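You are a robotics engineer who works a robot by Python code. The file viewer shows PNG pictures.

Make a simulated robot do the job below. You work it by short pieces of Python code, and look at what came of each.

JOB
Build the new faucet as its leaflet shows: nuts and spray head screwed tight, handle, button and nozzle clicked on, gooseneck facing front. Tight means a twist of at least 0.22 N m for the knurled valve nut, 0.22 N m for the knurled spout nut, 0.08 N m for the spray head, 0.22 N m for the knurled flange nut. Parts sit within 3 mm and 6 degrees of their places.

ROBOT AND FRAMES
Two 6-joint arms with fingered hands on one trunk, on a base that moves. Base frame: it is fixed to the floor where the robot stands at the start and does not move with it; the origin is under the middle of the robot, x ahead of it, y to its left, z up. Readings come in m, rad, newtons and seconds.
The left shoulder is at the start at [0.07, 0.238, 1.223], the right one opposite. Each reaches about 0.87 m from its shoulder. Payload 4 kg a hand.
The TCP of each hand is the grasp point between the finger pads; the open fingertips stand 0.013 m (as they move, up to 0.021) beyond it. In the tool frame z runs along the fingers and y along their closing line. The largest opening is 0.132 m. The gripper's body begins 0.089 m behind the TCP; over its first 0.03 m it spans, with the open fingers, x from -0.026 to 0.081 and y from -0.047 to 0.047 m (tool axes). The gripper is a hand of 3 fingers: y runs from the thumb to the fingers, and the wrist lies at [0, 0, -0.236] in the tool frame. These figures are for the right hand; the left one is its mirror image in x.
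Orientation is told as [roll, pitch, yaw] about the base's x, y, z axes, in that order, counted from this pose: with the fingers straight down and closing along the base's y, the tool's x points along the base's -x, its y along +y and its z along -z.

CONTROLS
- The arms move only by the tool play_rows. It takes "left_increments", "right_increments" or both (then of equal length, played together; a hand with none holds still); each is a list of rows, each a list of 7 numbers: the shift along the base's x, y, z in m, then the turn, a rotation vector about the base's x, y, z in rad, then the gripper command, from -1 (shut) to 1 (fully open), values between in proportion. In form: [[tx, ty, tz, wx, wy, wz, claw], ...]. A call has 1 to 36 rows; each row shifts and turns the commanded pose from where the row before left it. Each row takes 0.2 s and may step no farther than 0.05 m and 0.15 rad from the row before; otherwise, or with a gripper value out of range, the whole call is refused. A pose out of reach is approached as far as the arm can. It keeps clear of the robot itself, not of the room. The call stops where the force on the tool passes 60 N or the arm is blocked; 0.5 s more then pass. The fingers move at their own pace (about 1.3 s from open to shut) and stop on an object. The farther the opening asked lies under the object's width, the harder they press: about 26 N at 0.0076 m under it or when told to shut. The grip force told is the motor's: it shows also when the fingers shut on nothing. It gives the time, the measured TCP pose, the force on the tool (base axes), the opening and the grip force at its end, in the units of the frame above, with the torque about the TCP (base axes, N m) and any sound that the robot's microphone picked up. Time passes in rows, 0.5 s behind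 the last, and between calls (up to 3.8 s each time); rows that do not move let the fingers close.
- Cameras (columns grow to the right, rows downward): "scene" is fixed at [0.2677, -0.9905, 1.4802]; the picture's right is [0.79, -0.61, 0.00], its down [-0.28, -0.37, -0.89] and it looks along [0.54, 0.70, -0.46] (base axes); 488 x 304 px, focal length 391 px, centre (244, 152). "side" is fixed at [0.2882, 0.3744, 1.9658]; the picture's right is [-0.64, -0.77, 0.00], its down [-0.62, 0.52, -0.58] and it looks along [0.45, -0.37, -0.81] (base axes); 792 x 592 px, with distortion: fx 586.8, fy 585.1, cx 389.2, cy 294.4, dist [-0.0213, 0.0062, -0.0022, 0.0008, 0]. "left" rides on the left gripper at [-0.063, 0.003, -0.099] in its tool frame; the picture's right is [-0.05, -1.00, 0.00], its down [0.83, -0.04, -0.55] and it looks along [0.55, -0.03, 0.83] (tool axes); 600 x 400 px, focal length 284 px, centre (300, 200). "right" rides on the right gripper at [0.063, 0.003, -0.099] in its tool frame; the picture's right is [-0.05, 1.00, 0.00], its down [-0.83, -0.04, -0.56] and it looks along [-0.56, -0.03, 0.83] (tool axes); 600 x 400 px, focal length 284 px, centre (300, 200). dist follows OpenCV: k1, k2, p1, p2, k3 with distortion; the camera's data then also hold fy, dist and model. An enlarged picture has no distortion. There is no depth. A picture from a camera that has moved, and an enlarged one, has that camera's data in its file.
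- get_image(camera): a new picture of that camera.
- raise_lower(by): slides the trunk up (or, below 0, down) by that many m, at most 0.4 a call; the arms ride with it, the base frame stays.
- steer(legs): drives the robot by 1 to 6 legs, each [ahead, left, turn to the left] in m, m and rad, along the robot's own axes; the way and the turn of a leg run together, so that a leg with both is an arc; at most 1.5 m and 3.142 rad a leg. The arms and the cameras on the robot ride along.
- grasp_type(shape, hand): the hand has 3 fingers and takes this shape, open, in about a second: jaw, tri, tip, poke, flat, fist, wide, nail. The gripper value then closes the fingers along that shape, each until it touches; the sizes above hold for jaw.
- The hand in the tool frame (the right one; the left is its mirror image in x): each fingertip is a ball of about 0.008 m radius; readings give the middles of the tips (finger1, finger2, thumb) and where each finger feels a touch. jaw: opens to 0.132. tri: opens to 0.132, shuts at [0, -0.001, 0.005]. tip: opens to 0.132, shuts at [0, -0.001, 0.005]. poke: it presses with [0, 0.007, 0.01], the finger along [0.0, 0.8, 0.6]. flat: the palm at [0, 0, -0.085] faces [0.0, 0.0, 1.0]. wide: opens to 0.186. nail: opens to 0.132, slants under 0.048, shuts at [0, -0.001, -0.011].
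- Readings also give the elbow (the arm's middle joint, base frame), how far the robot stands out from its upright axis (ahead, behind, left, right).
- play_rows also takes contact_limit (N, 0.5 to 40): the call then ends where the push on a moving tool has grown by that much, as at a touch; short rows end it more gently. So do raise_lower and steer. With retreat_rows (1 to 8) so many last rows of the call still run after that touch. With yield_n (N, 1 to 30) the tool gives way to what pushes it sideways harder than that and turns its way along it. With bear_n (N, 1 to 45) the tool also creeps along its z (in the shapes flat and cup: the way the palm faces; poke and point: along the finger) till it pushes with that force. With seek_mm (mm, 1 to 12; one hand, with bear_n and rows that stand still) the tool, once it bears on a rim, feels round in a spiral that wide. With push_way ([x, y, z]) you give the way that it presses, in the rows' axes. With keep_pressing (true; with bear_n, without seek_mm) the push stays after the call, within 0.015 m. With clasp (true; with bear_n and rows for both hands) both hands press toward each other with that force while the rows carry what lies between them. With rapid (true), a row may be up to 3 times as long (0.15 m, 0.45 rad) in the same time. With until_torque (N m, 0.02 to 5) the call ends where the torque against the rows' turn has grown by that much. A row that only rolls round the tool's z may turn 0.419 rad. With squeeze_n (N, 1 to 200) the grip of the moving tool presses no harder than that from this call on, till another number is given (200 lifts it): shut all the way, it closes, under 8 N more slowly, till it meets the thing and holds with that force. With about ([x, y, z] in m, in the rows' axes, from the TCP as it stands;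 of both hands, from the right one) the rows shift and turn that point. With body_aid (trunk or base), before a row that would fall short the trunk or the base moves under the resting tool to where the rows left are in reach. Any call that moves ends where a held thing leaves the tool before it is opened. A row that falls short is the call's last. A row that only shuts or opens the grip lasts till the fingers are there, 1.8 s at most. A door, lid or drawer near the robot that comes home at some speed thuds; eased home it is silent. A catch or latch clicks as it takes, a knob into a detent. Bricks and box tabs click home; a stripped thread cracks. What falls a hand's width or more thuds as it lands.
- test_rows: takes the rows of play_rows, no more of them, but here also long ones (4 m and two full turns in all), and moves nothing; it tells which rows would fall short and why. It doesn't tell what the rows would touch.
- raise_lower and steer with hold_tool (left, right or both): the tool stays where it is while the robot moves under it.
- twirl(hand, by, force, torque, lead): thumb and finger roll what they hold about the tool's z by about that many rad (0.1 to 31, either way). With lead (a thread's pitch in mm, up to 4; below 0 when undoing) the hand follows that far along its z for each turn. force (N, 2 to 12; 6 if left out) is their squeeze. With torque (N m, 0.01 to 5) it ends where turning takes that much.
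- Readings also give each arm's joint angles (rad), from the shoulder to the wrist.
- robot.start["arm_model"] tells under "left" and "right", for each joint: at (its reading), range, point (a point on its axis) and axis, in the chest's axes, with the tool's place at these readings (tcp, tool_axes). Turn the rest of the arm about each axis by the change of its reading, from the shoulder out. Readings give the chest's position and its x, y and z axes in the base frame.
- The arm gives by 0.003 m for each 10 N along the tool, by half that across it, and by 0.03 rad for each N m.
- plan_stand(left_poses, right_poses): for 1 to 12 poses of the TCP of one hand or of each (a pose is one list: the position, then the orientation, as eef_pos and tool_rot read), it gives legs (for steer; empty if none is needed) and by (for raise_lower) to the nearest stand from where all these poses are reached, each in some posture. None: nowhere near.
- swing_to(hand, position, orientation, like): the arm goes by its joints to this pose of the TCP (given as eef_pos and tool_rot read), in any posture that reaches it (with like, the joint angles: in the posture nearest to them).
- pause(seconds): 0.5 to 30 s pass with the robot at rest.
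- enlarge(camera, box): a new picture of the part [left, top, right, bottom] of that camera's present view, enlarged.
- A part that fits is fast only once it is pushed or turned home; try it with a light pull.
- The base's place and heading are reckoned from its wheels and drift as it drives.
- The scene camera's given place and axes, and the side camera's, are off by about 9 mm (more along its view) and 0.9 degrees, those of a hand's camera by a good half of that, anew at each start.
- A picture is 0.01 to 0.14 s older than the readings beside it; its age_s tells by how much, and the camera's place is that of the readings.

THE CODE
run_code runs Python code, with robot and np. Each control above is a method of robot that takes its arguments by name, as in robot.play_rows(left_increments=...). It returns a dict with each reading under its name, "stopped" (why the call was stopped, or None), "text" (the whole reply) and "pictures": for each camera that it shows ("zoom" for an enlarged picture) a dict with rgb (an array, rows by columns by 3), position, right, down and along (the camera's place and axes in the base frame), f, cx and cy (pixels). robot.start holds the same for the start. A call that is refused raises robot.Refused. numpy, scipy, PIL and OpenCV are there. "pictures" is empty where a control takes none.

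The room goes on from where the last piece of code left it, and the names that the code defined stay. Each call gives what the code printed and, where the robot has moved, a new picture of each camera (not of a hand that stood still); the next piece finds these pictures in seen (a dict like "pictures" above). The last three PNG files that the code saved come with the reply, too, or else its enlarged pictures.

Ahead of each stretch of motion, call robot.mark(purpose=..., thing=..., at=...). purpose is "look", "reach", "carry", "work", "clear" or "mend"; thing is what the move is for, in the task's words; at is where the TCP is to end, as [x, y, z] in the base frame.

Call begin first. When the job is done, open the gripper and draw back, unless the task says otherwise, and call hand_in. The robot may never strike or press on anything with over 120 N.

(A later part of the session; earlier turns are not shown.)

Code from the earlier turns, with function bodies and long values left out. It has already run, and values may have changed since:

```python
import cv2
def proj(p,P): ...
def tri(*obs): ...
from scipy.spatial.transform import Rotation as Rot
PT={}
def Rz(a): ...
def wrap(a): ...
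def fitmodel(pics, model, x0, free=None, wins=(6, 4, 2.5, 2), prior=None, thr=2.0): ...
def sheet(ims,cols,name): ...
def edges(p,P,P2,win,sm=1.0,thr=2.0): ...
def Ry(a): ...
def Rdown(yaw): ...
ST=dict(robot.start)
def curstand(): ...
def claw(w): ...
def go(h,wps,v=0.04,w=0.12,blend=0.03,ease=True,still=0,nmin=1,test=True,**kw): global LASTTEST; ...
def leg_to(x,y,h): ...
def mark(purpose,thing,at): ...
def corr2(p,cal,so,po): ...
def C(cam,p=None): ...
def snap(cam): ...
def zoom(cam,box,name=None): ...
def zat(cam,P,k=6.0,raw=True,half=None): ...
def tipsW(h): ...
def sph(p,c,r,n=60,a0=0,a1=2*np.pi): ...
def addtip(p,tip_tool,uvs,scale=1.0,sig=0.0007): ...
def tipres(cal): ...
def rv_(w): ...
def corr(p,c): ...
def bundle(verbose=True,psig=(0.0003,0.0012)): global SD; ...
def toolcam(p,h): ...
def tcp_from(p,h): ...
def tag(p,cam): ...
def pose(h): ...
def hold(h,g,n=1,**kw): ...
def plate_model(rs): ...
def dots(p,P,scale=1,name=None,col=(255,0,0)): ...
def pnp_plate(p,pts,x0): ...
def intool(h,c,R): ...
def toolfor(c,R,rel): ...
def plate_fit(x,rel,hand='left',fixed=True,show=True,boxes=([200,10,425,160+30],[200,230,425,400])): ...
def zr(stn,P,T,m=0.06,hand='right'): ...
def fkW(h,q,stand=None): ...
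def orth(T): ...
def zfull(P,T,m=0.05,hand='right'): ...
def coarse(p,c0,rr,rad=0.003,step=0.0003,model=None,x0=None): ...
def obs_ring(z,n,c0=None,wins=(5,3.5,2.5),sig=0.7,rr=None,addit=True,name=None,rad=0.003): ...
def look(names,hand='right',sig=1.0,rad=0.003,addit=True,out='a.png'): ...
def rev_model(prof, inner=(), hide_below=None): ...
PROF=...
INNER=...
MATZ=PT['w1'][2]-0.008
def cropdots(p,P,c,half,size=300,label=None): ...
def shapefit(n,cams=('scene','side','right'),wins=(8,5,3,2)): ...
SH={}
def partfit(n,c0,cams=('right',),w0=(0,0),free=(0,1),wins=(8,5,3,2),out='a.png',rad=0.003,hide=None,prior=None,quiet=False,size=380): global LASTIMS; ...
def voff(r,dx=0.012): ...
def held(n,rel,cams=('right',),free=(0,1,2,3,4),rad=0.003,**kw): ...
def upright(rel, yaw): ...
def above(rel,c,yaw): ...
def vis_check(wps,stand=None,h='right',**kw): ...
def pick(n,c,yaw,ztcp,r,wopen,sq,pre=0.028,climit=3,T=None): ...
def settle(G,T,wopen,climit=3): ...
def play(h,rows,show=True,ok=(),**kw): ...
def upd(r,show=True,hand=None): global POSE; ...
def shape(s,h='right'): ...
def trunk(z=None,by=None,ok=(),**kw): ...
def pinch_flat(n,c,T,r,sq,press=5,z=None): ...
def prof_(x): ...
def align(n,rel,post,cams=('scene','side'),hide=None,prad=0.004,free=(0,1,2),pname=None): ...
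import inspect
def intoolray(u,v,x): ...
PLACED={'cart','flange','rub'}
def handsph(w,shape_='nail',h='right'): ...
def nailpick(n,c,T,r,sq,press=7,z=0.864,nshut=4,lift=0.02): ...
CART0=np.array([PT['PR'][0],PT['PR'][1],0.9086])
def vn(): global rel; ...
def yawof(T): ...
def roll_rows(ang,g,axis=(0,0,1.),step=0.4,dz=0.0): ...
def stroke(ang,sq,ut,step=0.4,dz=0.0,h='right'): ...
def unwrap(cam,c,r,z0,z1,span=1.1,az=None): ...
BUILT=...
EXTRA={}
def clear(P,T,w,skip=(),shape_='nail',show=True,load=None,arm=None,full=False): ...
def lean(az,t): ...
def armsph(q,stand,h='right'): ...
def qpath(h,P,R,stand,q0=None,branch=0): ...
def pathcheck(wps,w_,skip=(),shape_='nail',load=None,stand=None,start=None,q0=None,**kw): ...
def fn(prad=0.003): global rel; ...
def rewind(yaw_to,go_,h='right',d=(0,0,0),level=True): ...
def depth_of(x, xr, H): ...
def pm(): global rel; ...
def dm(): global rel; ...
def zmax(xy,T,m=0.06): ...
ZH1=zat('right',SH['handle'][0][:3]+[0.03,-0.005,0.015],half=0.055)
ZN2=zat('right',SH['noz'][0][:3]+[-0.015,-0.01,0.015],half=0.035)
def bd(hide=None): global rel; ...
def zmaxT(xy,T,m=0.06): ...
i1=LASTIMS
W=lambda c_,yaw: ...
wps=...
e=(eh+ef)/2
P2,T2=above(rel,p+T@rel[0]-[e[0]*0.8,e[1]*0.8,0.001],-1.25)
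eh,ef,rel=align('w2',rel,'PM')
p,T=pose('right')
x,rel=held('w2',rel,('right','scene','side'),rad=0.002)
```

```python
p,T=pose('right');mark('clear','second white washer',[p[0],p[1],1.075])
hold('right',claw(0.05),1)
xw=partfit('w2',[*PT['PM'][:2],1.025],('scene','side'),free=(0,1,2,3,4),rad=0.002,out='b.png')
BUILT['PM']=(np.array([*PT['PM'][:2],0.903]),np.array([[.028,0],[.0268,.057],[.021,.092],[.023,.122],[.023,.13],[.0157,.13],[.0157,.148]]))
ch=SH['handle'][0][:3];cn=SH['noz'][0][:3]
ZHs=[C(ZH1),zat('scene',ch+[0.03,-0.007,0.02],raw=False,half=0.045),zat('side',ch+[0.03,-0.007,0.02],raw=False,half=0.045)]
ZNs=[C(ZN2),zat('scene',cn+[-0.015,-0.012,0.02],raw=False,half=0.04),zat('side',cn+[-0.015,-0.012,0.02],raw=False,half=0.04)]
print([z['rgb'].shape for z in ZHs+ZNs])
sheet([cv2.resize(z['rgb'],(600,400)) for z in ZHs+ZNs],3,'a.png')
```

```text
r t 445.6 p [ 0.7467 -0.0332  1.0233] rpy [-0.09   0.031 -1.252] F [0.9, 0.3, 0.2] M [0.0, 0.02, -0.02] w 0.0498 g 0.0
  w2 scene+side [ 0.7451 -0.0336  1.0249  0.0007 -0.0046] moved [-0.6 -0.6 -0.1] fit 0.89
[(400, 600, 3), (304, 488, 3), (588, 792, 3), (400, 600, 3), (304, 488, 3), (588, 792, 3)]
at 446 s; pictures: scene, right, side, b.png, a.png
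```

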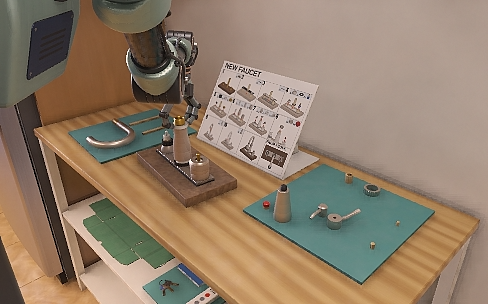

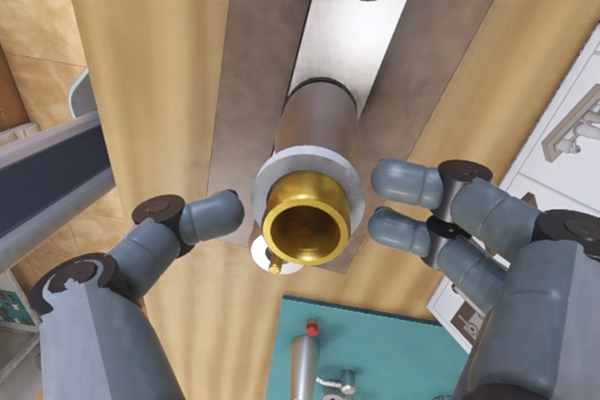

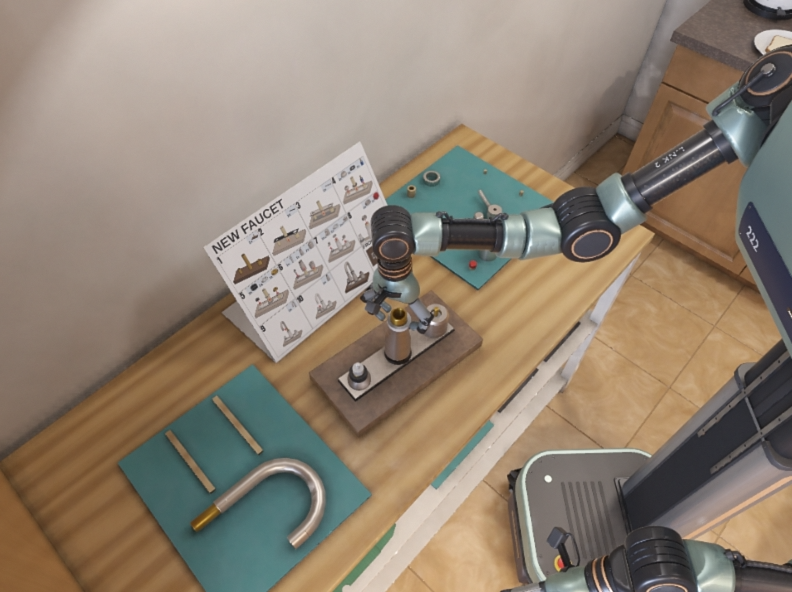

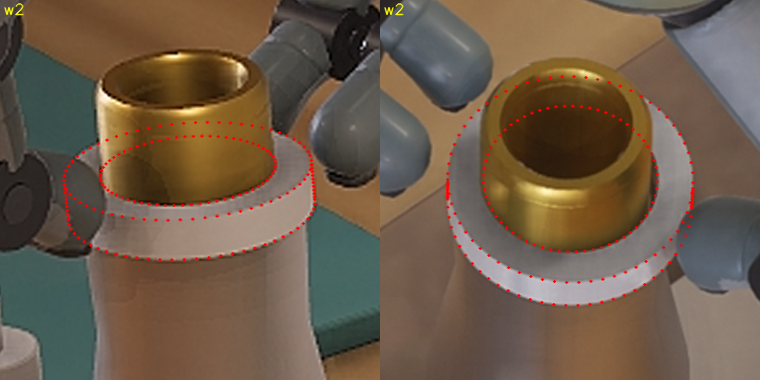

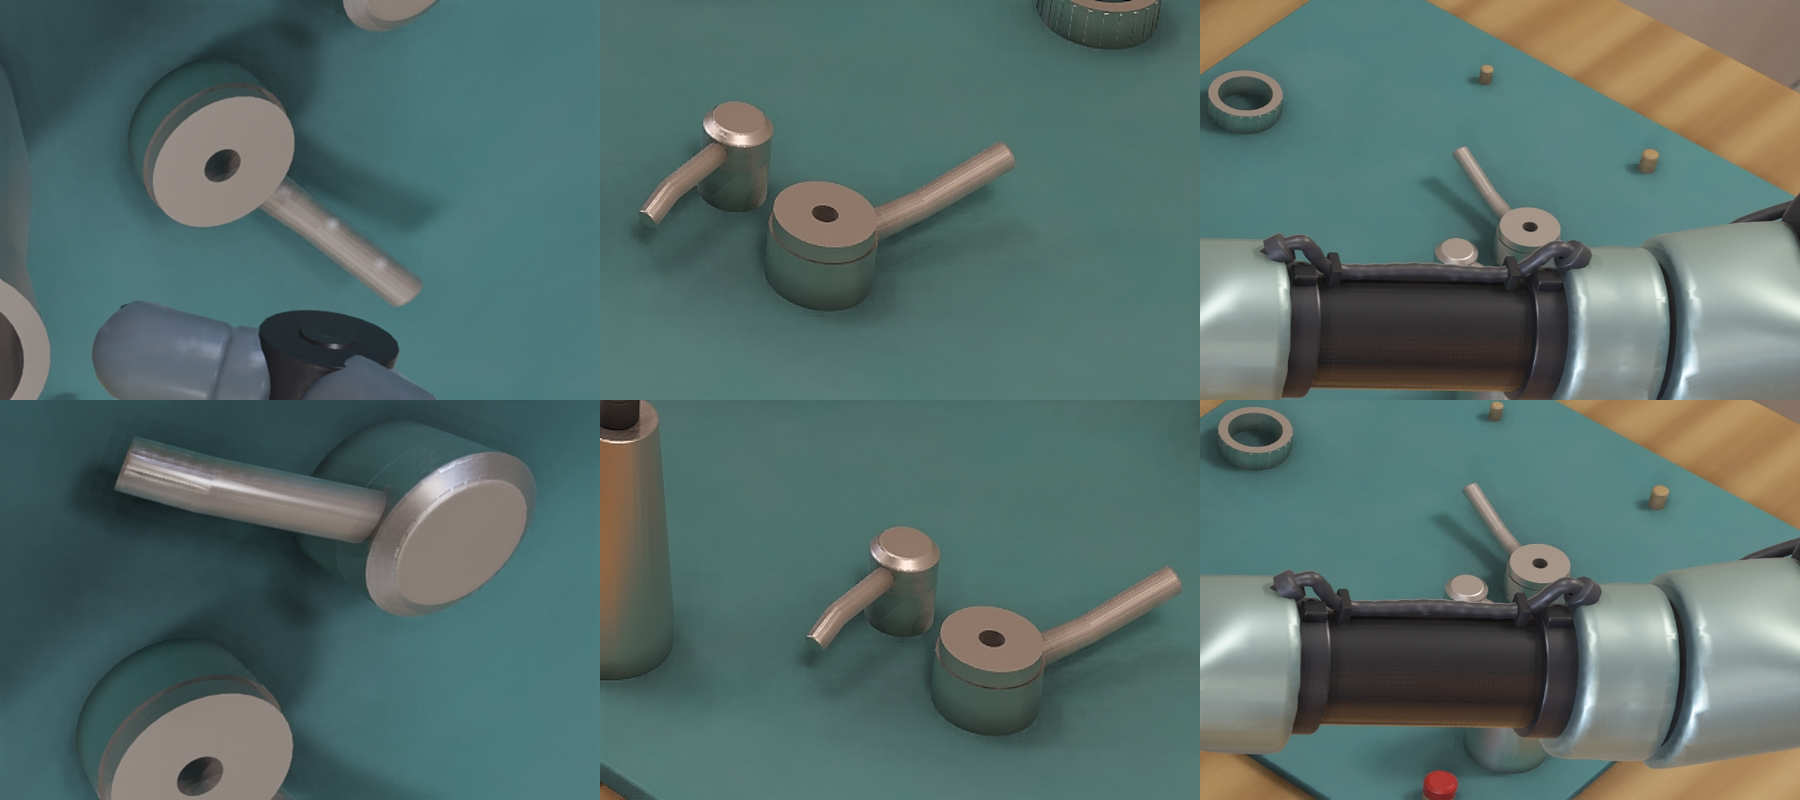

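```python
def sc(z,u,v): H,W_=z['rgb'].shape[:2];return (z,u*W_/600,v*H/400)
try:
    th=tri(sc(ZHs[0],410,297),sc(ZHs[1],409,153),sc(ZHs[2],261,151));hh=tri(sc(ZHs[0],222,165),sc(ZHs[1],225,213),sc(ZHs[2],330,227))
    tn=tri(sc(ZNs[0],124,63),sc(ZNs[1],215,241));hn=tri(sc(ZNs[0],463,149),sc(ZNs[1],305,142))
    print(th,hh,tn,hn)
except Exception as e: print(e)
```

```text
(array([ 0.9874, -0.5143,  0.8943]), [0.00032337573965806026, 0.00045793394359367297, 0.0007649177839888303]) (array([ 0.9138, -0.497 ,  0.8935]), [0.001016758804062369, 0.000503546286908812, 0.0006240202340735268]) (array([ 0.8716, -0.4557,  0.8867]), [0.0013117271625576422, 0.0013117271625575544]) (array([ 0.924 , -0.4477,  0.8981]), [0.00034659953572231596, 0.0003465995357225665])
at 446 s; pictures: none, as the robot has not moved
```

```python
def tube_pts(Cn,r,p):
    t=np.gradient(Cn,axis=0);t/=np.linalg.norm(t,axis=1)[:,None];v=p['position']-Cn;n=np.cross(t,v);n/=np.linalg.norm(n,axis=1)[:,None]
    P=np.concatenate([Cn+n*r,Cn-n*r]);return P,P+1e-4*np.concatenate([t,t])
def armline(n,s):
    rho=np.linspace(*ARM[n]['rho'],26);return rho,np.interp(rho,ARM[n]['knots'],s[:-1]),s[-1]
ARM={'handle':dict(rho=(0.021,0.073),knots=[0.018,0.04,0.075],s=np.array([0.012,0.015,0.025,0.0048])),'noz':dict(rho=(0.015,0.050),knots=[0.012,0.04,0.053],s=np.array([0.0215,0.0225,0.0174,0.0038]))}
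def full_model(n,shape_free=False):
    rm=rev_model(PROF[n],INNER.get(n,()))
    def f(x,p):
        P,P2=rm(x[:5],p);rho,z,r=armline(n,x[6:] if shape_free else ARM[n]['s'])
        R=rv_(np.array([x[3],x[4],0.]))@Rz(x[5]);Cn=x[:3]+np.stack([rho,0*rho,z],1)@R.T
        Q,Q2=tube_pts(Cn,r,p);return np.vstack([P,Q]),np.vstack([P2,Q2])
    return f
ims=[];AZ={}
for n,Z,a0 in(('handle',ZHs,-0.231),('noz',ZNs[:2],3.29)):
    md=full_model(n,True);x0=np.array([*SH[n][0][:5],a0,*ARM[n]['s']])
    x,m,fr=fitmodel(Z,md,x0,free=[0,1,5,6,7,8,9],wins=(8,5,3,2));print(n,x,fr);ARM[n]['s']=x[6:];AZ[n]=x[5]
    ims+=[cropdots(p,md(x,p)[0],x[:3]+Rz(x[5])@[0.022,0,0.015],0.06,380,n) for p in Z]
sheet(ims,5,'a.png')
```

```text
handle [ 0.9144 -0.497   0.8693  0.      0.     -0.2356  0.0126  0.0157  0.0254  0.0046] 0.7814485387547649
noz [ 0.9246 -0.4476  0.8693  0.      0.      3.3119  0.021   0.0216  0.0175  0.0037] 0.796923076923077
at 446 s; pictures: a.png
```

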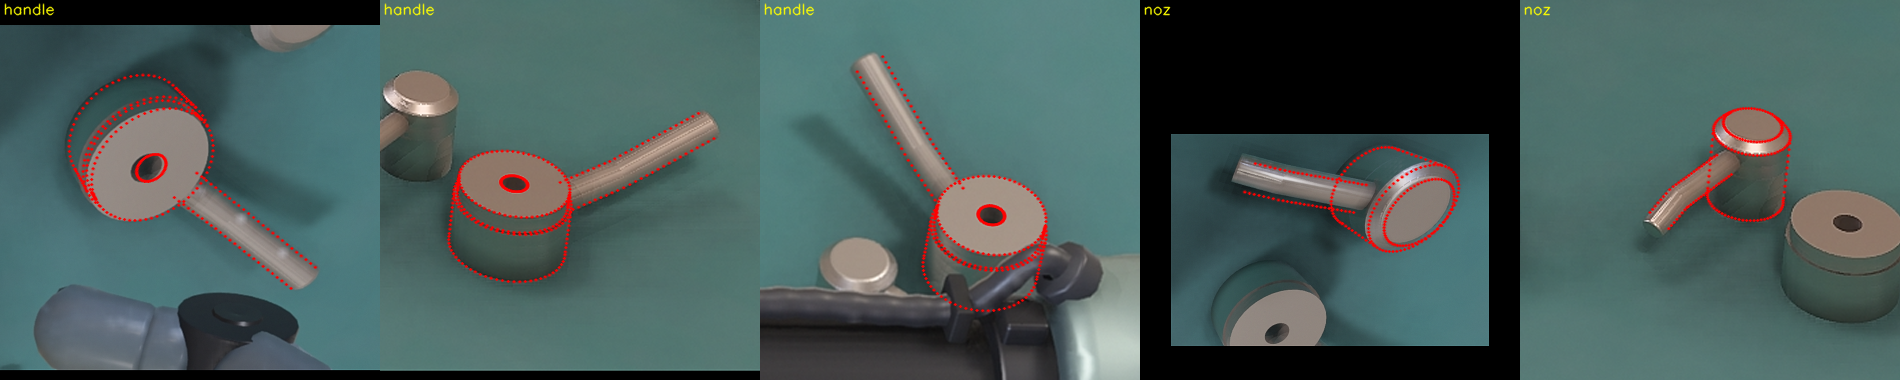

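```python
def armballs(n,c,az):
    rho=np.linspace(ARM[n]['knots'][0],ARM[n]['knots'][-1],14);z=np.interp(rho,ARM[n]['knots'],ARM[n]['s'][:-1])
    return np.stack([c[0]+rho*np.cos(az),c[1]+rho*np.sin(az),c[2]+z,0*z+ARM[n]['s'][-1]],1)
src=inspect.getsource(clear)
src=src.replace("if 'handle' not in PLACED:","if False:").replace("if 'noz' not in PLACED:","if False:");exec(src)
EXTRA['LEVER']=armballs('handle',ch,AZ['handle']);EXTRA['SPOUT']=armballs('noz',[0.9245,-0.448,MATZ],3.30)
for yaw in np.arange(-4.5,-3.8,0.1): print(round(yaw,2),end=' ');clear([ch[0],ch[1],0.871],Rdown(yaw),0.04,('handle',))
```

```text
-4.5 [('LEVER', 0), ('SPOUT', 24), ('noz', 26)]
-4.4 [('LEVER', 2), ('noz', 23), ('SPOUT', 27)]
-4.3 [('LEVER', 4), ('noz', 20), ('SPOUT', 31)]
-4.2 [('LEVER', 7), ('noz', 16), ('SPOUT', 31)]
-4.1 [('LEVER', 8), ('noz', 12), ('SPOUT', 28)]
-4.0 [('noz', 8), ('LEVER', 10), ('SPOUT', 24)]
-3.9 [('noz', 4), ('LEVER', 12), ('SPOUT', 21)]
-3.8 [('noz', 0), ('LEVER', 14), ('SPOUT', 17)]
at 446 s; pictures: none, as the robot has not moved
```

```python
TH=Rdown(-4.08);g=claw(0.042);G=np.array([ch[0],ch[1],0.8705])-TH@[-0.0003,-0.0003,0];p,T=pose('right')
wps=[([p[0],p[1],1.072],Rdown(-1.3),claw(0.05)),([0.83,-0.18,1.06],Rdown(-2.2),g),([0.90,-0.38,1.01],Rdown(-3.3),g),([G[0],G[1]+0.005,0.95],Rdown(-4.0),g),([G[0],G[1],0.912],TH,g)]
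rows=pathcheck(wps,0.045,v=0.04,w=0.145,blend=0.01)
mark('reach','handle',G)
go('right',wps,v=0.04,w=0.145,blend=0.01)
def fit6(n,x0,cams=('right',),free=(0,1,2,3,4,5),rad=0.003,out='a.png',prior=None,wins=(8,5,3,2)):
    x0=np.array(x0,float);L=ARM[n]['knots'][-1];ctr=x0[:3]+Rz(x0[5])@[L*0.35,0,0.015]
    ps=[zat(cam,ctr,raw=False,half=L*0.8) for cam in cams];md=full_model(n)
    if rad: x0[:3]=coarse(ps[0],None,None,rad,model=md,x0=x0)
    x,m,fr=fitmodel(ps,md,x0,free=list(free),wins=wins,prior=prior);print(' ',n,'+'.join(cams),x,'fit %.2f'%fr)
    global LASTIMS;LASTIMS=[cropdots(p,md(x,p)[0],ctr,L*0.8,460,n) for p in ps]
    if out: sheet(LASTIMS,len(ps),out)
    return x
xh=fit6('handle',[*ch,0,0,AZ['handle']],free=(0,1,5));i1=LASTIMS
xn=fit6('noz',[0.9245,-0.448,MATZ,0,0,3.30],free=(0,1,5));sheet(i1+LASTIMS,2,'a.png')
```

```text
23 rows; margins [0.3, 0.24, 0.17, 0.14, 0.12, 0.11, 0.1, 0.1, 0.1, 0.12, 0.14, 0.18, 0.22, 0.27, 0.32, 0.38, 0.44, 0.32, 0.21, 0.1, 0.0, -0.09, -0.09, -0.08] q [-0.12  0.86  0.    1.17  0.95 -1.2   3.08] maxdq [0.06 0.07 0.   0.13 0.08 0.07 0.14]
  clear PM:0 PM:6 PM:25 PM:27 PM:36 PM:52 PM:67 PM:83 PM:102 PR:110 PR:119 spray:128 spray:107 spray:88 spray:74 spray:64 spray:62 spray:59 spray:62 spray:69 noz:68 noz:57 noz:36 handle:24
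Traceback (most recent call last):
  File "code157", line 5, in <module>
    go('right',wps,v=0.04,w=0.145,blend=0.01)
    ~~^^^^^^^^^^^^^^^^^^^^^^^^^^^^^^^^^^^^^^^
  File "code18", line 60, in go
    if not testok(t): raise RuntimeError('test: '+t['text'])
                      ^^^^^^^^^^^^^^^^^^^^^^^^^^^^^^^^^^^^^^
RuntimeError: test: right hand would fall short: row 21 (row 21: joint 6 at its end (1 is at the shoulder); short by 0.016 m and 0.105 rad; another posture of the arm reaches the last pose; with body_aid the robot looks for a place from which the rows are in reach)
right fingertips at the last pose, as now bent (base frame): [[0.894, -0.526, 0.922], [0.88, -0.507, 0.922], [0.941, -0.477, 0.923]]
at 446 s; pictures: scene, side
```

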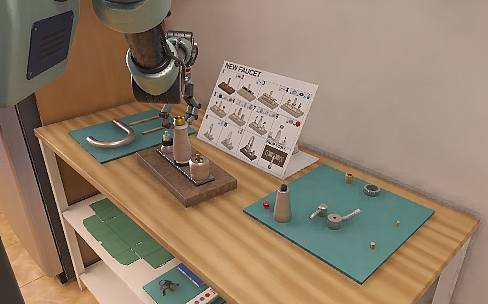

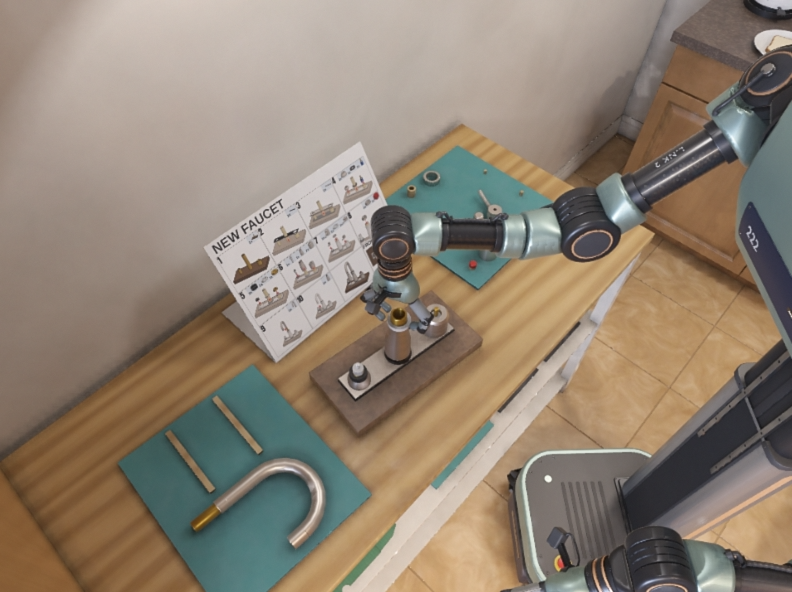

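```python
def q_at(P,T,stand=None,q0=None):
    Q,m=qpath('right',[np.array(P)],Rot.from_matrix([T]),stand or curstand(),q0);return Q[0],m[0]
q0=np.array([-0.12,0.86,0,1.17,0.95,-1.2,2.9])
for zt in(1.49,1.44,1.40):
    S_=(*curstand()[:3],zt);print(zt,[q_at([ch[0],ch[1],z],Rdown(-4.0),S_,q0)[0][6].round(2) for z in(0.87,0.91,0.95)])
for az in np.arange(0,6.2,np.pi/4):
    for yaw in(-4.05,-3.95):
        T=lean(az,0.08)@Rdown(yaw);P=np.array([ch[0],ch[1],0.8815])+T@[0,0,0.011]
        print(round(az,2),yaw,[q_at(P+[0,0,dz],T,None,q0)[0][6].round(2) for dz in(0,0.04)],end=' ');clear(P,T,0.04,('handle',))
```

```text
1.49 [np.float64(2.89), np.float64(2.99), np.float64(3.09)]
1.44 [np.float64(3.02), np.float64(3.12), np.float64(3.21)]
1.4 [np.float64(3.12), np.float64(3.21), np.float64(2.9)]
0.0 -4.05 [np.float64(3.03), np.float64(3.13)] [('LEVER', 9), ('noz', 9), ('SPOUT', 26)]
0.0 -3.95 [np.float64(2.93), np.float64(3.03)] [('noz', 5), ('LEVER', 11), ('SPOUT', 22)]
0.79 -4.05 [np.float64(2.96), np.float64(3.07)] [('LEVER', 9), ('noz', 10), ('SPOUT', 26)]
0.79 -3.95 [np.float64(2.86), np.float64(2.97)] [('noz', 6), ('LEVER', 11), ('SPOUT', 23)]
1.57 -4.05 [np.float64(2.88), np.float64(3.0)] [('LEVER', 9), ('noz', 11), ('SPOUT', 27)]
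1.57 -3.95 [np.float64(2.78), np.float64(2.9)] [('noz', 7), ('LEVER', 11), ('SPOUT', 23)]
2.36 -4.05 [np.float64(2.84), np.float64(2.95)] [('LEVER', 9), ('noz', 11), ('SPOUT', 27)]
2.36 -3.95 [np.float64(2.74), np.float64(2.85)] [('noz', 7), ('LEVER', 11), ('SPOUT', 23)]
3.14 -4.05 [np.float64(2.85), np.float64(2.96)] [('LEVER', 9), ('noz', 11), ('SPOUT', 27)]
3.14 -3.95 [np.float64(2.75), np.float64(2.86)] [('noz', 7), ('LEVER', 11), ('SPOUT', 23)]
3.93 -4.05 [np.float64(2.91), np.float64(3.02)] [('LEVER', 9), ('noz', 10), ('SPOUT', 26)]
3.93 -3.95 [np.float64(2.81), np.float64(2.92)] [('noz', 6), ('LEVER', 11), ('SPOUT', 23)]
4.71 -4.05 [np.float64(2.99), np.float64(3.08)] [('LEVER', 9), ('noz', 9), ('SPOUT', 26)]
4.71 -3.95 [np.float64(2.89), np.float64(2.98)] [('noz', 5), ('LEVER', 11), ('SPOUT', 22)]
5.5 -4.05 [np.float64(3.04), np.float64(3.13)] [('noz', 9), ('LEVER', 9), ('SPOUT', 25)]
5.5 -3.95 [np.float64(2.94), np.float64(3.03)] [('noz', 5), ('LEVER', 11), ('SPOUT', 22)]
at 446 s; pictures: none, as the robot has not moved
```

```python
TH=Rdown(-3.99);G=np.array([ch[0],ch[1],0.8705])-TH@[-0.0003,-0.0003,0]
wps=[([p[0],p[1],1.072],Rdown(-1.3),claw(0.05)),([0.83,-0.18,1.06],Rdown(-2.15),g),([0.90,-0.38,1.01],Rdown(-3.15),g),([G[0],G[1]+0.005,0.95],Rdown(-3.74),g),([G[0],G[1],0.912],Rdown(-3.88),g)]
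rows=pathcheck(wps,0.045,v=0.04,w=0.145,blend=0.01)
mark('reach','handle',G)
go('right',wps,v=0.04,w=0.145,blend=0.01)
def fit6(n,x0,cams=('right',),free=(0,1,2,3,4,5),rad=0.003,out='a.png',prior=None,wins=(8,5,3,2)):
    x0=np.array(x0,float);L=ARM[n]['knots'][-1];ctr=x0[:3]+Rz(x0[5])@[L*0.35,0,0.015]
    ps=[zat(cam,ctr,raw=False,half=L*0.8) for cam in cams];md=full_model(n)
    if rad: x0[:3]=coarse(ps[0],None,None,rad,model=md,x0=x0)
    x,m,fr=fitmodel(ps,md,x0,free=list(free),wins=wins,prior=prior);print(' ',n,'+'.join(cams),x,'fit %.2f'%fr)
    global LASTIMS;LASTIMS=[cropdots(p,md(x,p)[0],ctr,L*0.8,460,n) for p in ps]
    if out: sheet(LASTIMS,len(ps),out)
    return x
xh=fit6('handle',[*ch,0,0,AZ['handle']],free=(0,1,5));i1=LASTIMS
xn=fit6('noz',[0.9245,-0.448,MATZ,0,0,3.30],free=(0,1,5));sheet(i1+LASTIMS,2,'a.png')
```

```text
21 rows; margins [0.3, 0.24, 0.16, 0.14, 0.12, 0.11, 0.1, 0.1, 0.11, 0.13, 0.16, 0.21, 0.26, 0.32, 0.39, 0.46, 0.46, 0.35, 0.26, 0.17, 0.14, 0.12] q [-0.12  0.86  0.    1.17  0.95 -1.2   2.88] maxdq [0.07 0.08 0.   0.13 0.08 0.08 0.14]
  clear PM:0 PM:6 PM:25 PM:27 PM:39 PM:56 PM:73 PM:91 PR:106 PR:114 PR:127 spray:113 spray:92 spray:75 spray:66 spray:64 spray:64 spray:70 noz:71 noz:56 noz:33 noz:23
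r t 450.8 p [ 0.9132 -0.4959  0.9122] rpy [-0.004  0.002  2.406] F [-1.0, -0.1, 0.4] M [0.01, -0.05, -0.02] w 0.0408 g 0.0
  handle right [ 0.9133 -0.4953  0.8693  0.      0.     -0.2235] fit 0.88
  noz right [ 0.9224 -0.4448  0.8693  0.      0.      3.3542] fit 0.69
at 451 s; pictures: scene, right, side, a.png
```

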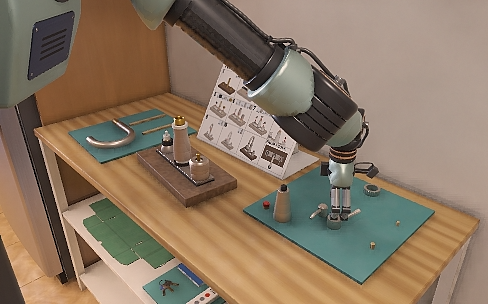

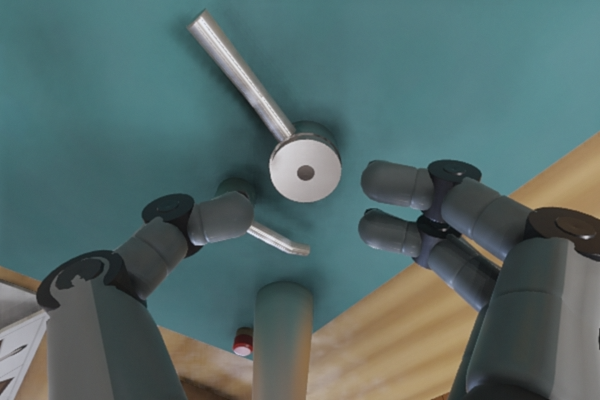

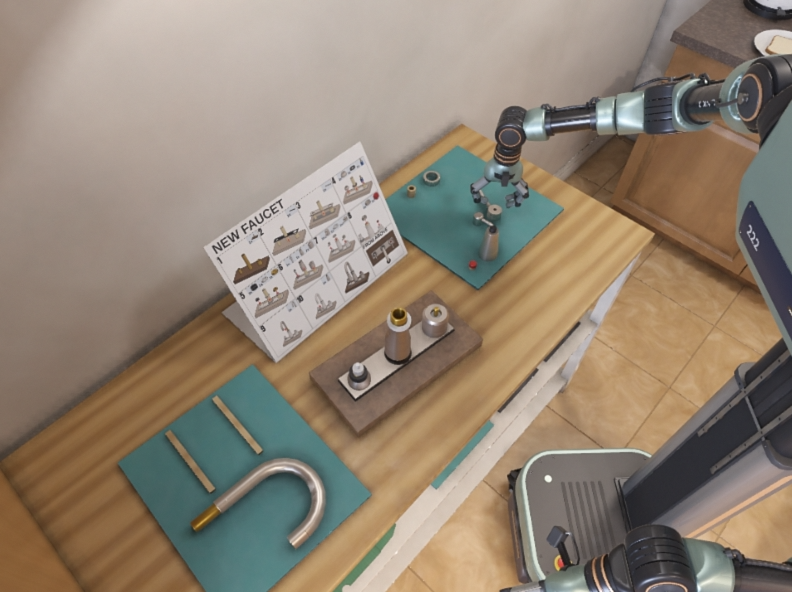

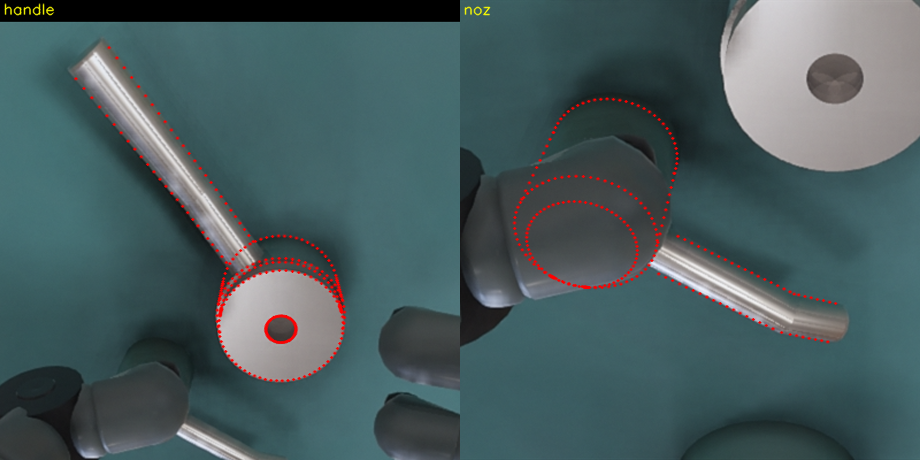

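```python
c=xh[:3].copy();G=np.array([c[0],c[1],0.8700])-TH@[-0.0003,-0.0003,0];p,_=pose('right')
go('right',[([G[0],G[1],0.897],Rdown(-3.94),claw(0.043))],v=0.01)
r=go('right',[([G[0],G[1],0.885],Rdown(-3.975)),(G,TH)],v=0.005,blend=0.001,contact_limit=3)
xh=fit6('handle',xh,free=(0,1,2,5));print(intool('right',xh[:3],np.eye(3))[0],ST['right_joint angles'])
```

```text
r t 452.0 p [ 0.9123 -0.4961  0.8968] rpy [ 0.002 -0.002  2.34 ] F [-0.8, 0.0, -0.6] M [0.02, 0.02, 0.0] w 0.0416 g 0.1
r t 453.9 p [ 0.9136 -0.4958  0.8704] rpy [-0.002  0.     2.291] F [0.5, -0.3, -0.1] M [0.02, 0.03, -0.02] w 0.0416 g 0.1
  handle right [ 0.9147 -0.4961  0.8704  0.      0.     -0.2255] fit 0.88
[ 0.0009 -0.0006 -0.    ] [-0.023, 0.766, 0.0, 0.977, 0.869, -1.133, 2.88]
at 454 s; pictures: scene, right, side, a.png
```

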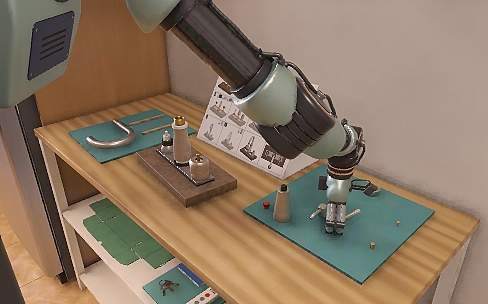

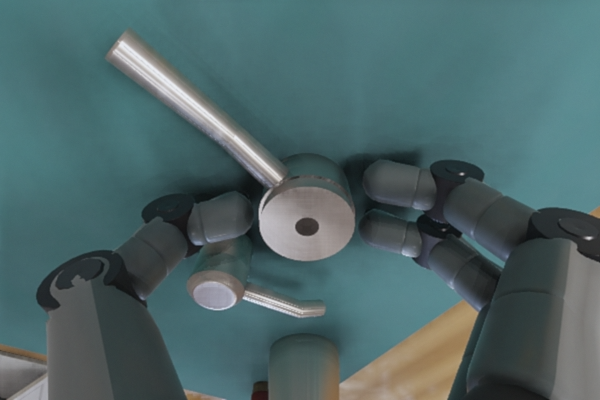

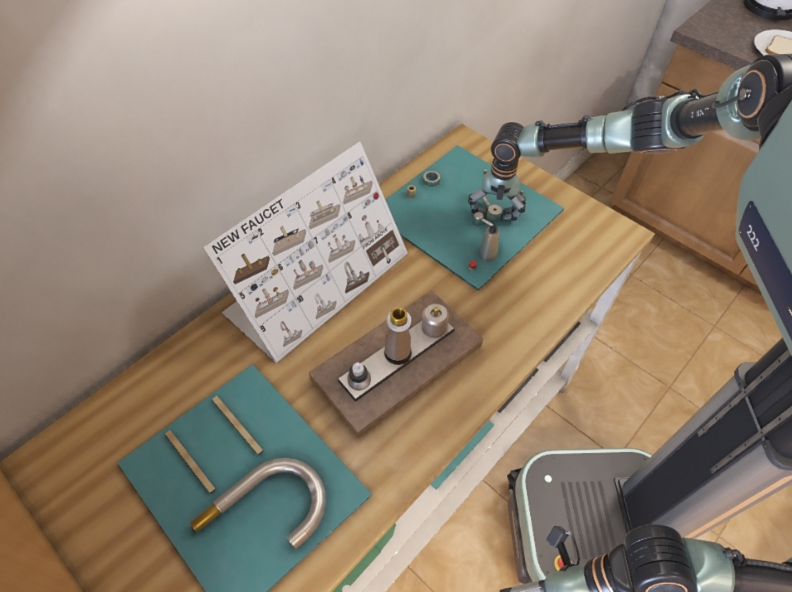

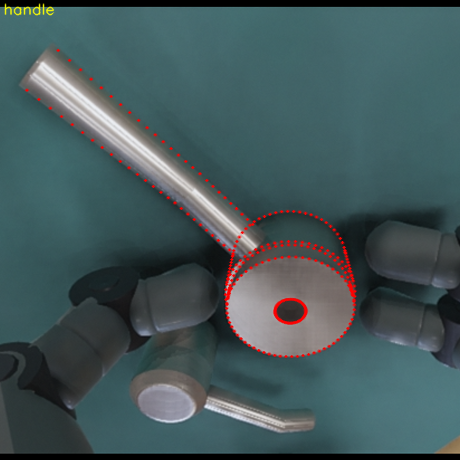

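```python
def R6(x): return rv_(np.array([x[3],x[4],0.]))@Rz(x[5])
def x6(c,R):
    ax=R[:,2];w=np.cross([0,0,1.],ax);s=np.linalg.norm(w);w=w/s*np.arctan2(s,ax[2]) if s>1e-9 else w;R0=rv_(w).T@R
    return np.array([*c,w[0],w[1],np.arctan2(R0[1,0],R0[0,0])])
def held6(n,rel,cams=('right',),**kw):
    p,T=pose('right');x=fit6(n,x6(p+T@rel[0],T@rel[1]),cams,**kw);return x,intool('right',x[:3],R6(x))
xn=fit6('noz',[0.9245,-0.447,MATZ,0,0,3.31],free=(0,1,5),out='b.png')
rel=intool('right',xh[:3],R6(xh))
hold('right',-1,1,squeeze_n=17);print(ST['right_fingertips'],ST['right_touch'])
p,T=pose('right');mark('carry','handle',[PT['PR'][0],PT['PR'][1],0.959])
go('right',[(p+[0,0,0.015],Rdown(-3.975)),(p+[0,0,0.04],Rdown(-3.89))],v=0.01,blend=0.002)
x,rel=held6('handle',rel);print(rel[0],ST['right_touch'])
```

```text
noz right [ 0.9235 -0.4456  0.8693  0.      0.      3.3359] fit 0.81
r t 455.2 p [ 0.914  -0.4957  0.8704] rpy [-0.002  0.     2.293] F [0.7, 0.7, -0.1] M [-0.03, 0.03, -0.02] w 0.0269 g 7.3
[[0.0107, 0.0214, -0.0119], [-0.0118, 0.0186, -0.0101], [0.0, -0.026, -0.0117]] [[0.0097, 0.0137, -0.0129], [-0.0067, 0.0123, -0.0069], [0.0012, -0.0192, -0.0114]]
r t 456.8 p [ 0.914  -0.4952  0.9112] rpy [0.004 0.001 2.394] F [-0.2, 0.2, -1.0] M [-0.01, 0.03, 0.03] w 0.0235 g 17.2
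  handle right [ 0.9161 -0.4946  0.9108  0.0126  0.0124 -0.1173] fit 0.84
[ 0.0011 -0.0019  0.0004] [[0.0103, 0.0143, -0.0095], [-0.0078, 0.0135, -0.0044], [0.0028, -0.0184, -0.0083]]
at 457 s; pictures: scene, right, side, b.png, a.png
```

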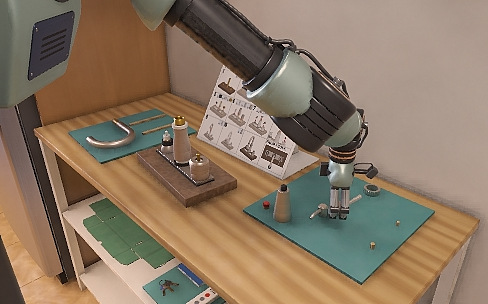

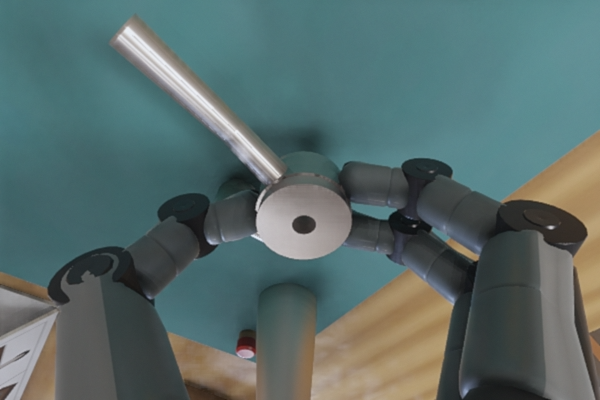

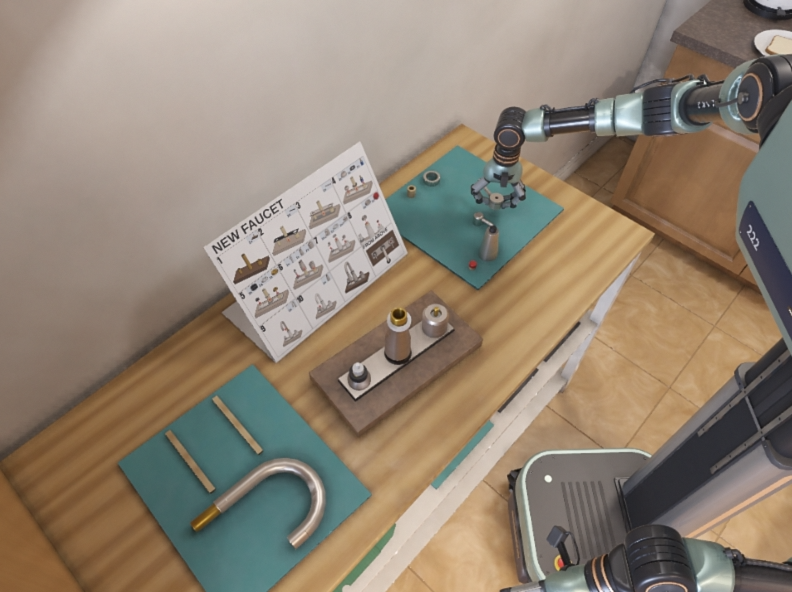

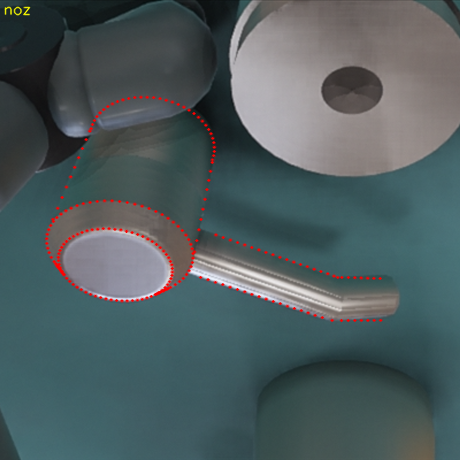

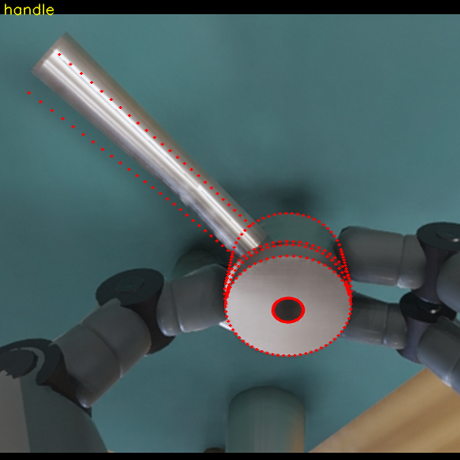

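```python
_fit6=fit6
def fit6(n,x0,cams=('right',),free=(0,1,2,3,4,5),rad=0.003,out='a.png',prior=None,wins=(8,5,3,2),daz=(0,-.04,.04,-.08,.08)):
    x0=np.array(x0,float);L=ARM[n]['knots'][-1];ctr=x0[:3]+Rz(x0[5])@[L*0.35,0,0.015]
    ps=[zat(cam,ctr,raw=False,half=L*0.8) for cam in cams];md=full_model(n)
    if rad: x0[:3]=coarse(ps[0],None,None,rad,model=md,x0=x0)
    res=[]
    for d in (daz if 5 in free else (0,)):
        xs=x0.copy();xs[5]+=d;x,m,fr=fitmodel(ps,md,xs,free=list(free),wins=wins,prior=prior)
        sc_=0
        for p in ps:
            P,P2=md(x,p);e=edges(p,P,P2,2);rr=np.abs(((proj(p,P)-e[0])*e[1]).sum(1));sc_+=(np.minimum(e[3],25)*(rr<1.0)*e[2]).sum()
        res.append((sc_,fr,x))
    sc_,fr,x=max(res,key=lambda a:a[0]);print(' ',n,'+'.join(cams),x,'fit %.2f'%fr)
    global LASTIMS;LASTIMS=[cropdots(p,md(x,p)[0],ctr,L*0.8,460,n) for p in ps]
    if out: sheet(LASTIMS,len(ps),out)
    return x
x,rel=held6('handle',rel);i1=LASTIMS;xf,_=held6('handle',rel,('scene','side'),prior=[1,1,1,.02,.02,1]);sheet(i1+LASTIMS,3,'a.png')
ROW=np.arctan2(*(PT['PL']-PT['PR'])[1::-1]);FRONT=ROW+np.pi/2;print('front',FRONT)
PLACED.add('handle');EXTRA.pop('LEVER')
W=lambda c_,az:toolfor(c_,Rz(az),rel)
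wps=[W([0.912,-0.47,0.955],0.15),W([0.895,-0.37,0.995],0.95),W([0.83,-0.24,1.0],2.05),W([0.765,-0.155,0.997],2.85),W([PT['PR'][0]+0.002,PT['PR'][1]-0.001,0.992],FRONT-0.02),W([PT['PR'][0]+0.001,PT['PR'][1],0.982],FRONT)]
LB=np.array([[*(rel[0]+rel[1]@b[:3]),b[3]] for b in armballs('handle',[0,0,0],0)]+[[*(rel[0]+rel[1]@[0,0,.012]),.02]])
rows=pathcheck(wps,0.026,load=LB,v=0.035,w=0.13,blend=0.01)
```

```text
handle right [ 0.9162 -0.4945  0.9108  0.017   0.0091 -0.2028] fit 0.86
  handle scene+side [ 0.9161 -0.4961  0.9092  0.0085  0.0185 -0.1731] fit 0.80
front 3.13129150840897
28 rows; margins [0.11, 0.15, 0.22, 0.29, 0.38, 0.48, 0.59, 0.58, 0.54, 0.5, 0.46, 0.43, 0.41, 0.38, 0.36, 0.33, 0.31, 0.3, 0.28, 0.27, 0.26, 0.25, 0.24, 0.24, 0.24, 0.24, 0.24, 0.25, 0.28] q [ 0.33  0.01  0.    1.41  0.03 -1.73 -0.12] maxdq [0.04 0.05 0.   0.07 0.04 0.04 0.13]
  clear noz:24 noz:27 noz:35 noz:47 noz:54 spray:57 spray:50 spray:46 spray:45 spray:47 spray:51 spray:53 spray:57 spray:64 spray:73 spray:84 spray:97 PR:91 PR:77 PR:62 PR:51 PR:45 PR:41 PR:37 PR:28 PR:18 PR:10 PR:6 PR:-1
at 457 s; pictures: a.png
```

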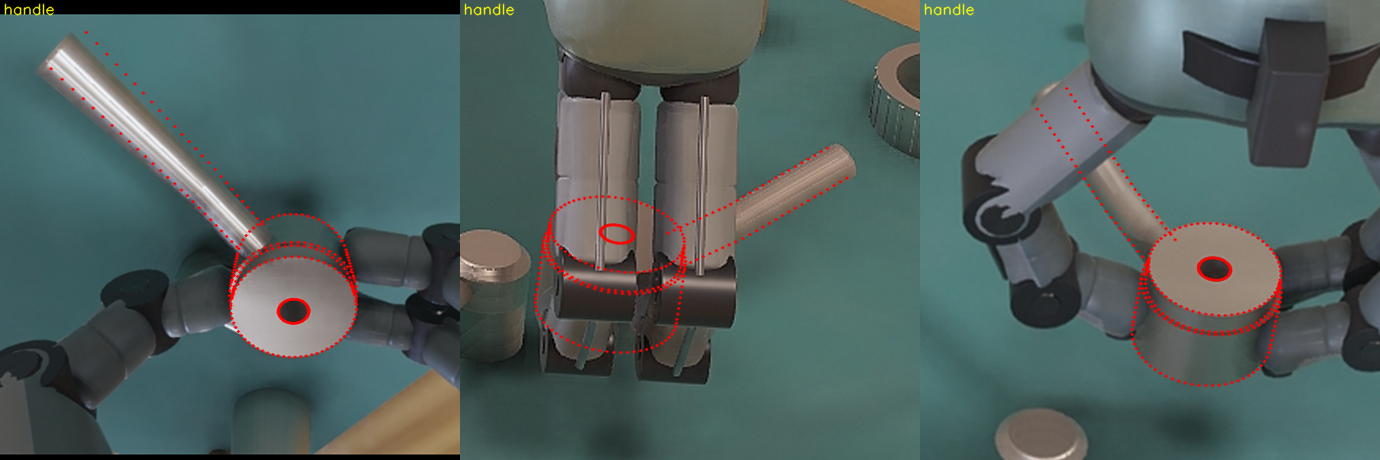

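```python
xx=x.copy();xx[5]=xf[5];xx[3:5]=(x[3:5]+xf[3:5])/2;rel=intool('right',xx[:3],R6(xx))
W=lambda c_,az:toolfor(c_,Rz(az),rel)
wps=[W([0.912,-0.47,0.955],0.15),W([0.895,-0.37,0.995],0.95),W([0.83,-0.24,1.0],2.05),W([0.765,-0.155,0.997],2.85),W([PT['PR'][0]+0.002,PT['PR'][1]-0.001,0.992],FRONT-0.02),W([PT['PR'][0]+0.001,PT['PR'][1],0.982],FRONT)]
STEM=partfit('cart',CART0,('scene','side'),hide=0.056,rad=0.002,out=None)[:3]
go('right',wps,v=0.035,w=0.13,blend=0.01)
def hd():
    global rel
    x,rel=held6('handle',rel,daz=(0,-.015,.015),wins=(5,3,2));i1=LASTIMS
    xf,_=held6('handle',rel,('scene','side'),prior=[1,1,1,.02,.02,1]);i2=LASTIMS
    print('handle-stem fixed',((xf[:3]-STEM-[0,0,0.0671])*1000).round(1),'az err deg',np.degrees(wrap(np.array([x[5],xf[5]])-FRONT)).round(1),rel[0])
    sheet(i1+i2,3,'a.png');return x,xf
x,xf=hd()
```

```text
cart scene+side [ 0.7443 -0.1348  0.9086  0.      0.    ] moved [-0.4  0.2  0. ] fit 0.77
r t 463.0 p [ 0.7484 -0.1348  0.9809] rpy [ 0.002  0.019 -0.587] F [0.2, -0.1, -1.1] M [-0.03, -0.02, -0.01] w 0.0234 g 17.3
  handle right [ 0.7462 -0.1355  0.9803  0.0046  0.0146  3.1498] fit 0.91
  handle scene+side [ 0.7443 -0.1357  0.9808  0.0019  0.0145 -3.1552] fit 0.79
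handle-stem fixed [ 0.1 -0.9  5.1] az err deg [ 1.1 -0.2] [ 0.0014 -0.0019  0.0007]
at 463 s; pictures: scene, right, side, a.png
```

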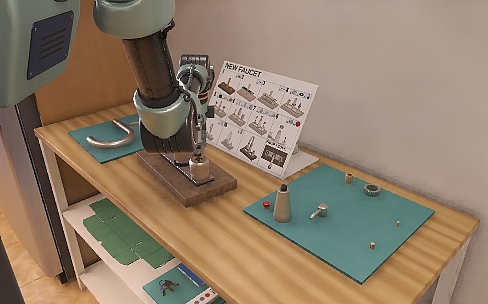

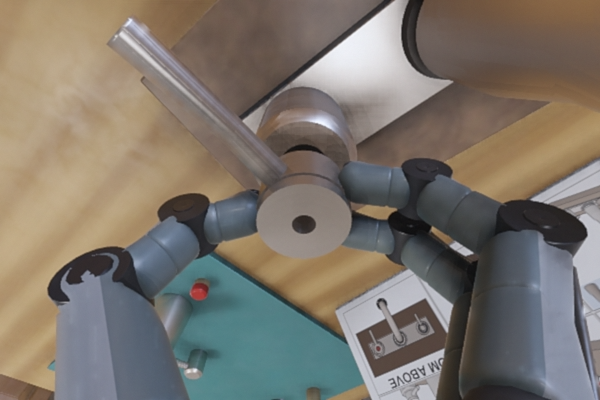

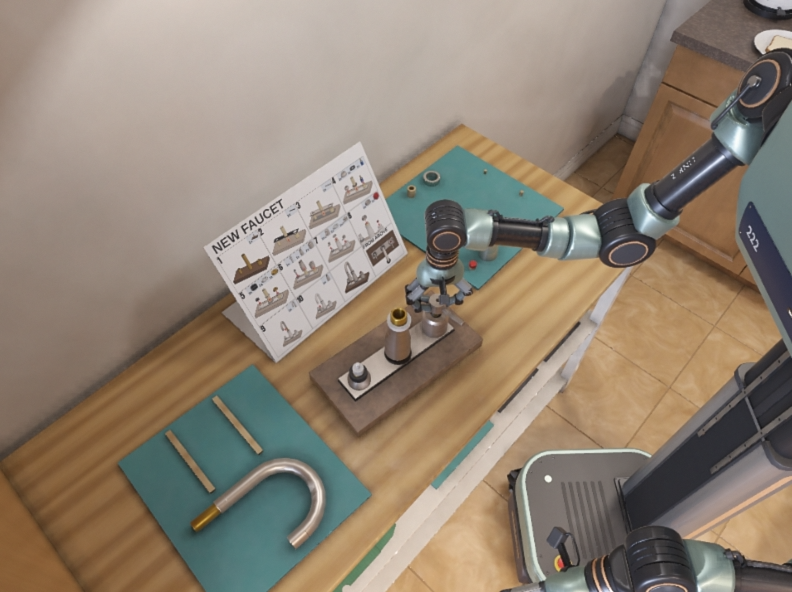

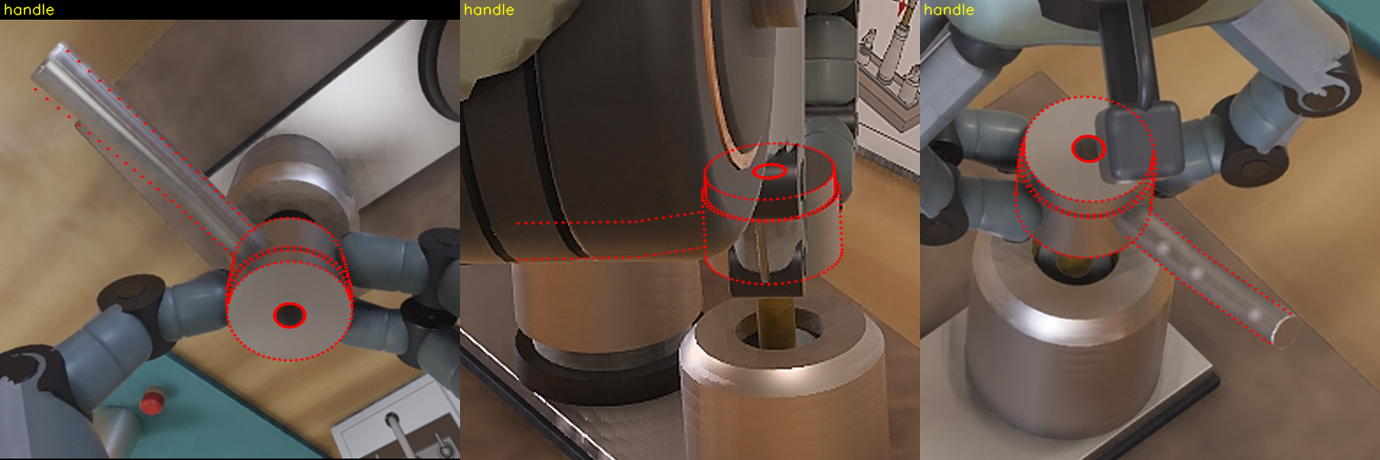

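```python
DOME0=np.array([0.7446,-0.135,0.9038])
xd=partfit('dome',DOME0+[0.002,0,0],('right',),rad=0.003,free=(0,1))
print('handle-dome (hand)',((x[:3]-xd[:3])*1000).round(1),' stem-dome (fixed)',((STEM-DOME0)*1000).round(1))
```

```text
dome right [ 0.7468 -0.1353  0.9038  0.      0.    ] moved [ 0.2 -0.3  0. ] fit 0.91
handle-dome (hand) [-0.7 -0.2 76.5]  stem-dome (fixed) [-0.3  0.2  4.8]
at 463 s; pictures: a.png
```

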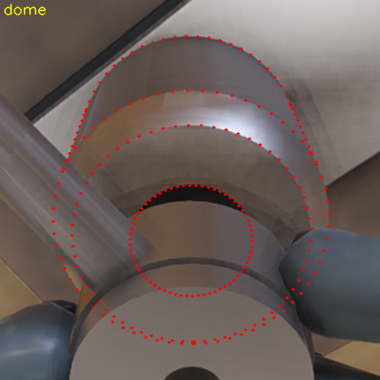

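```python
p,T=pose('right');T2=Ry(-0.012)@T
r=go('right',[(p+[0.0001,0.0005,-0.002],T2),(p+[0.0001,0.0005,-0.026],T2)],v=0.003,blend=0.0005,contact_limit=5)
x,xf=hd()
```

```text
r t 465.6 p [ 0.7477 -0.1337  0.9592] rpy [ 0.006  0.01  -0.588] F [0.5, -0.7, -1.4] M [-0.03, -0.02, 0.0] w 0.0234 g 17.1
   STOP: stopped in row 11 (right hand): the force on the tool changed by as much as was asked ['heard: snap']
  handle right [ 0.7455 -0.1347  0.9585 -0.0047 -0.0035 -3.1341] fit 0.90
  handle scene+side [ 0.7445 -0.1347  0.9587  0.0038 -0.0079 -3.1458] fit 0.73
handle-stem fixed [  0.2   0.1 -17. ] az err deg [1.  0.4] [ 0.0013 -0.002   0.0007]
at 466 s; pictures: scene, right, side, a.png
```

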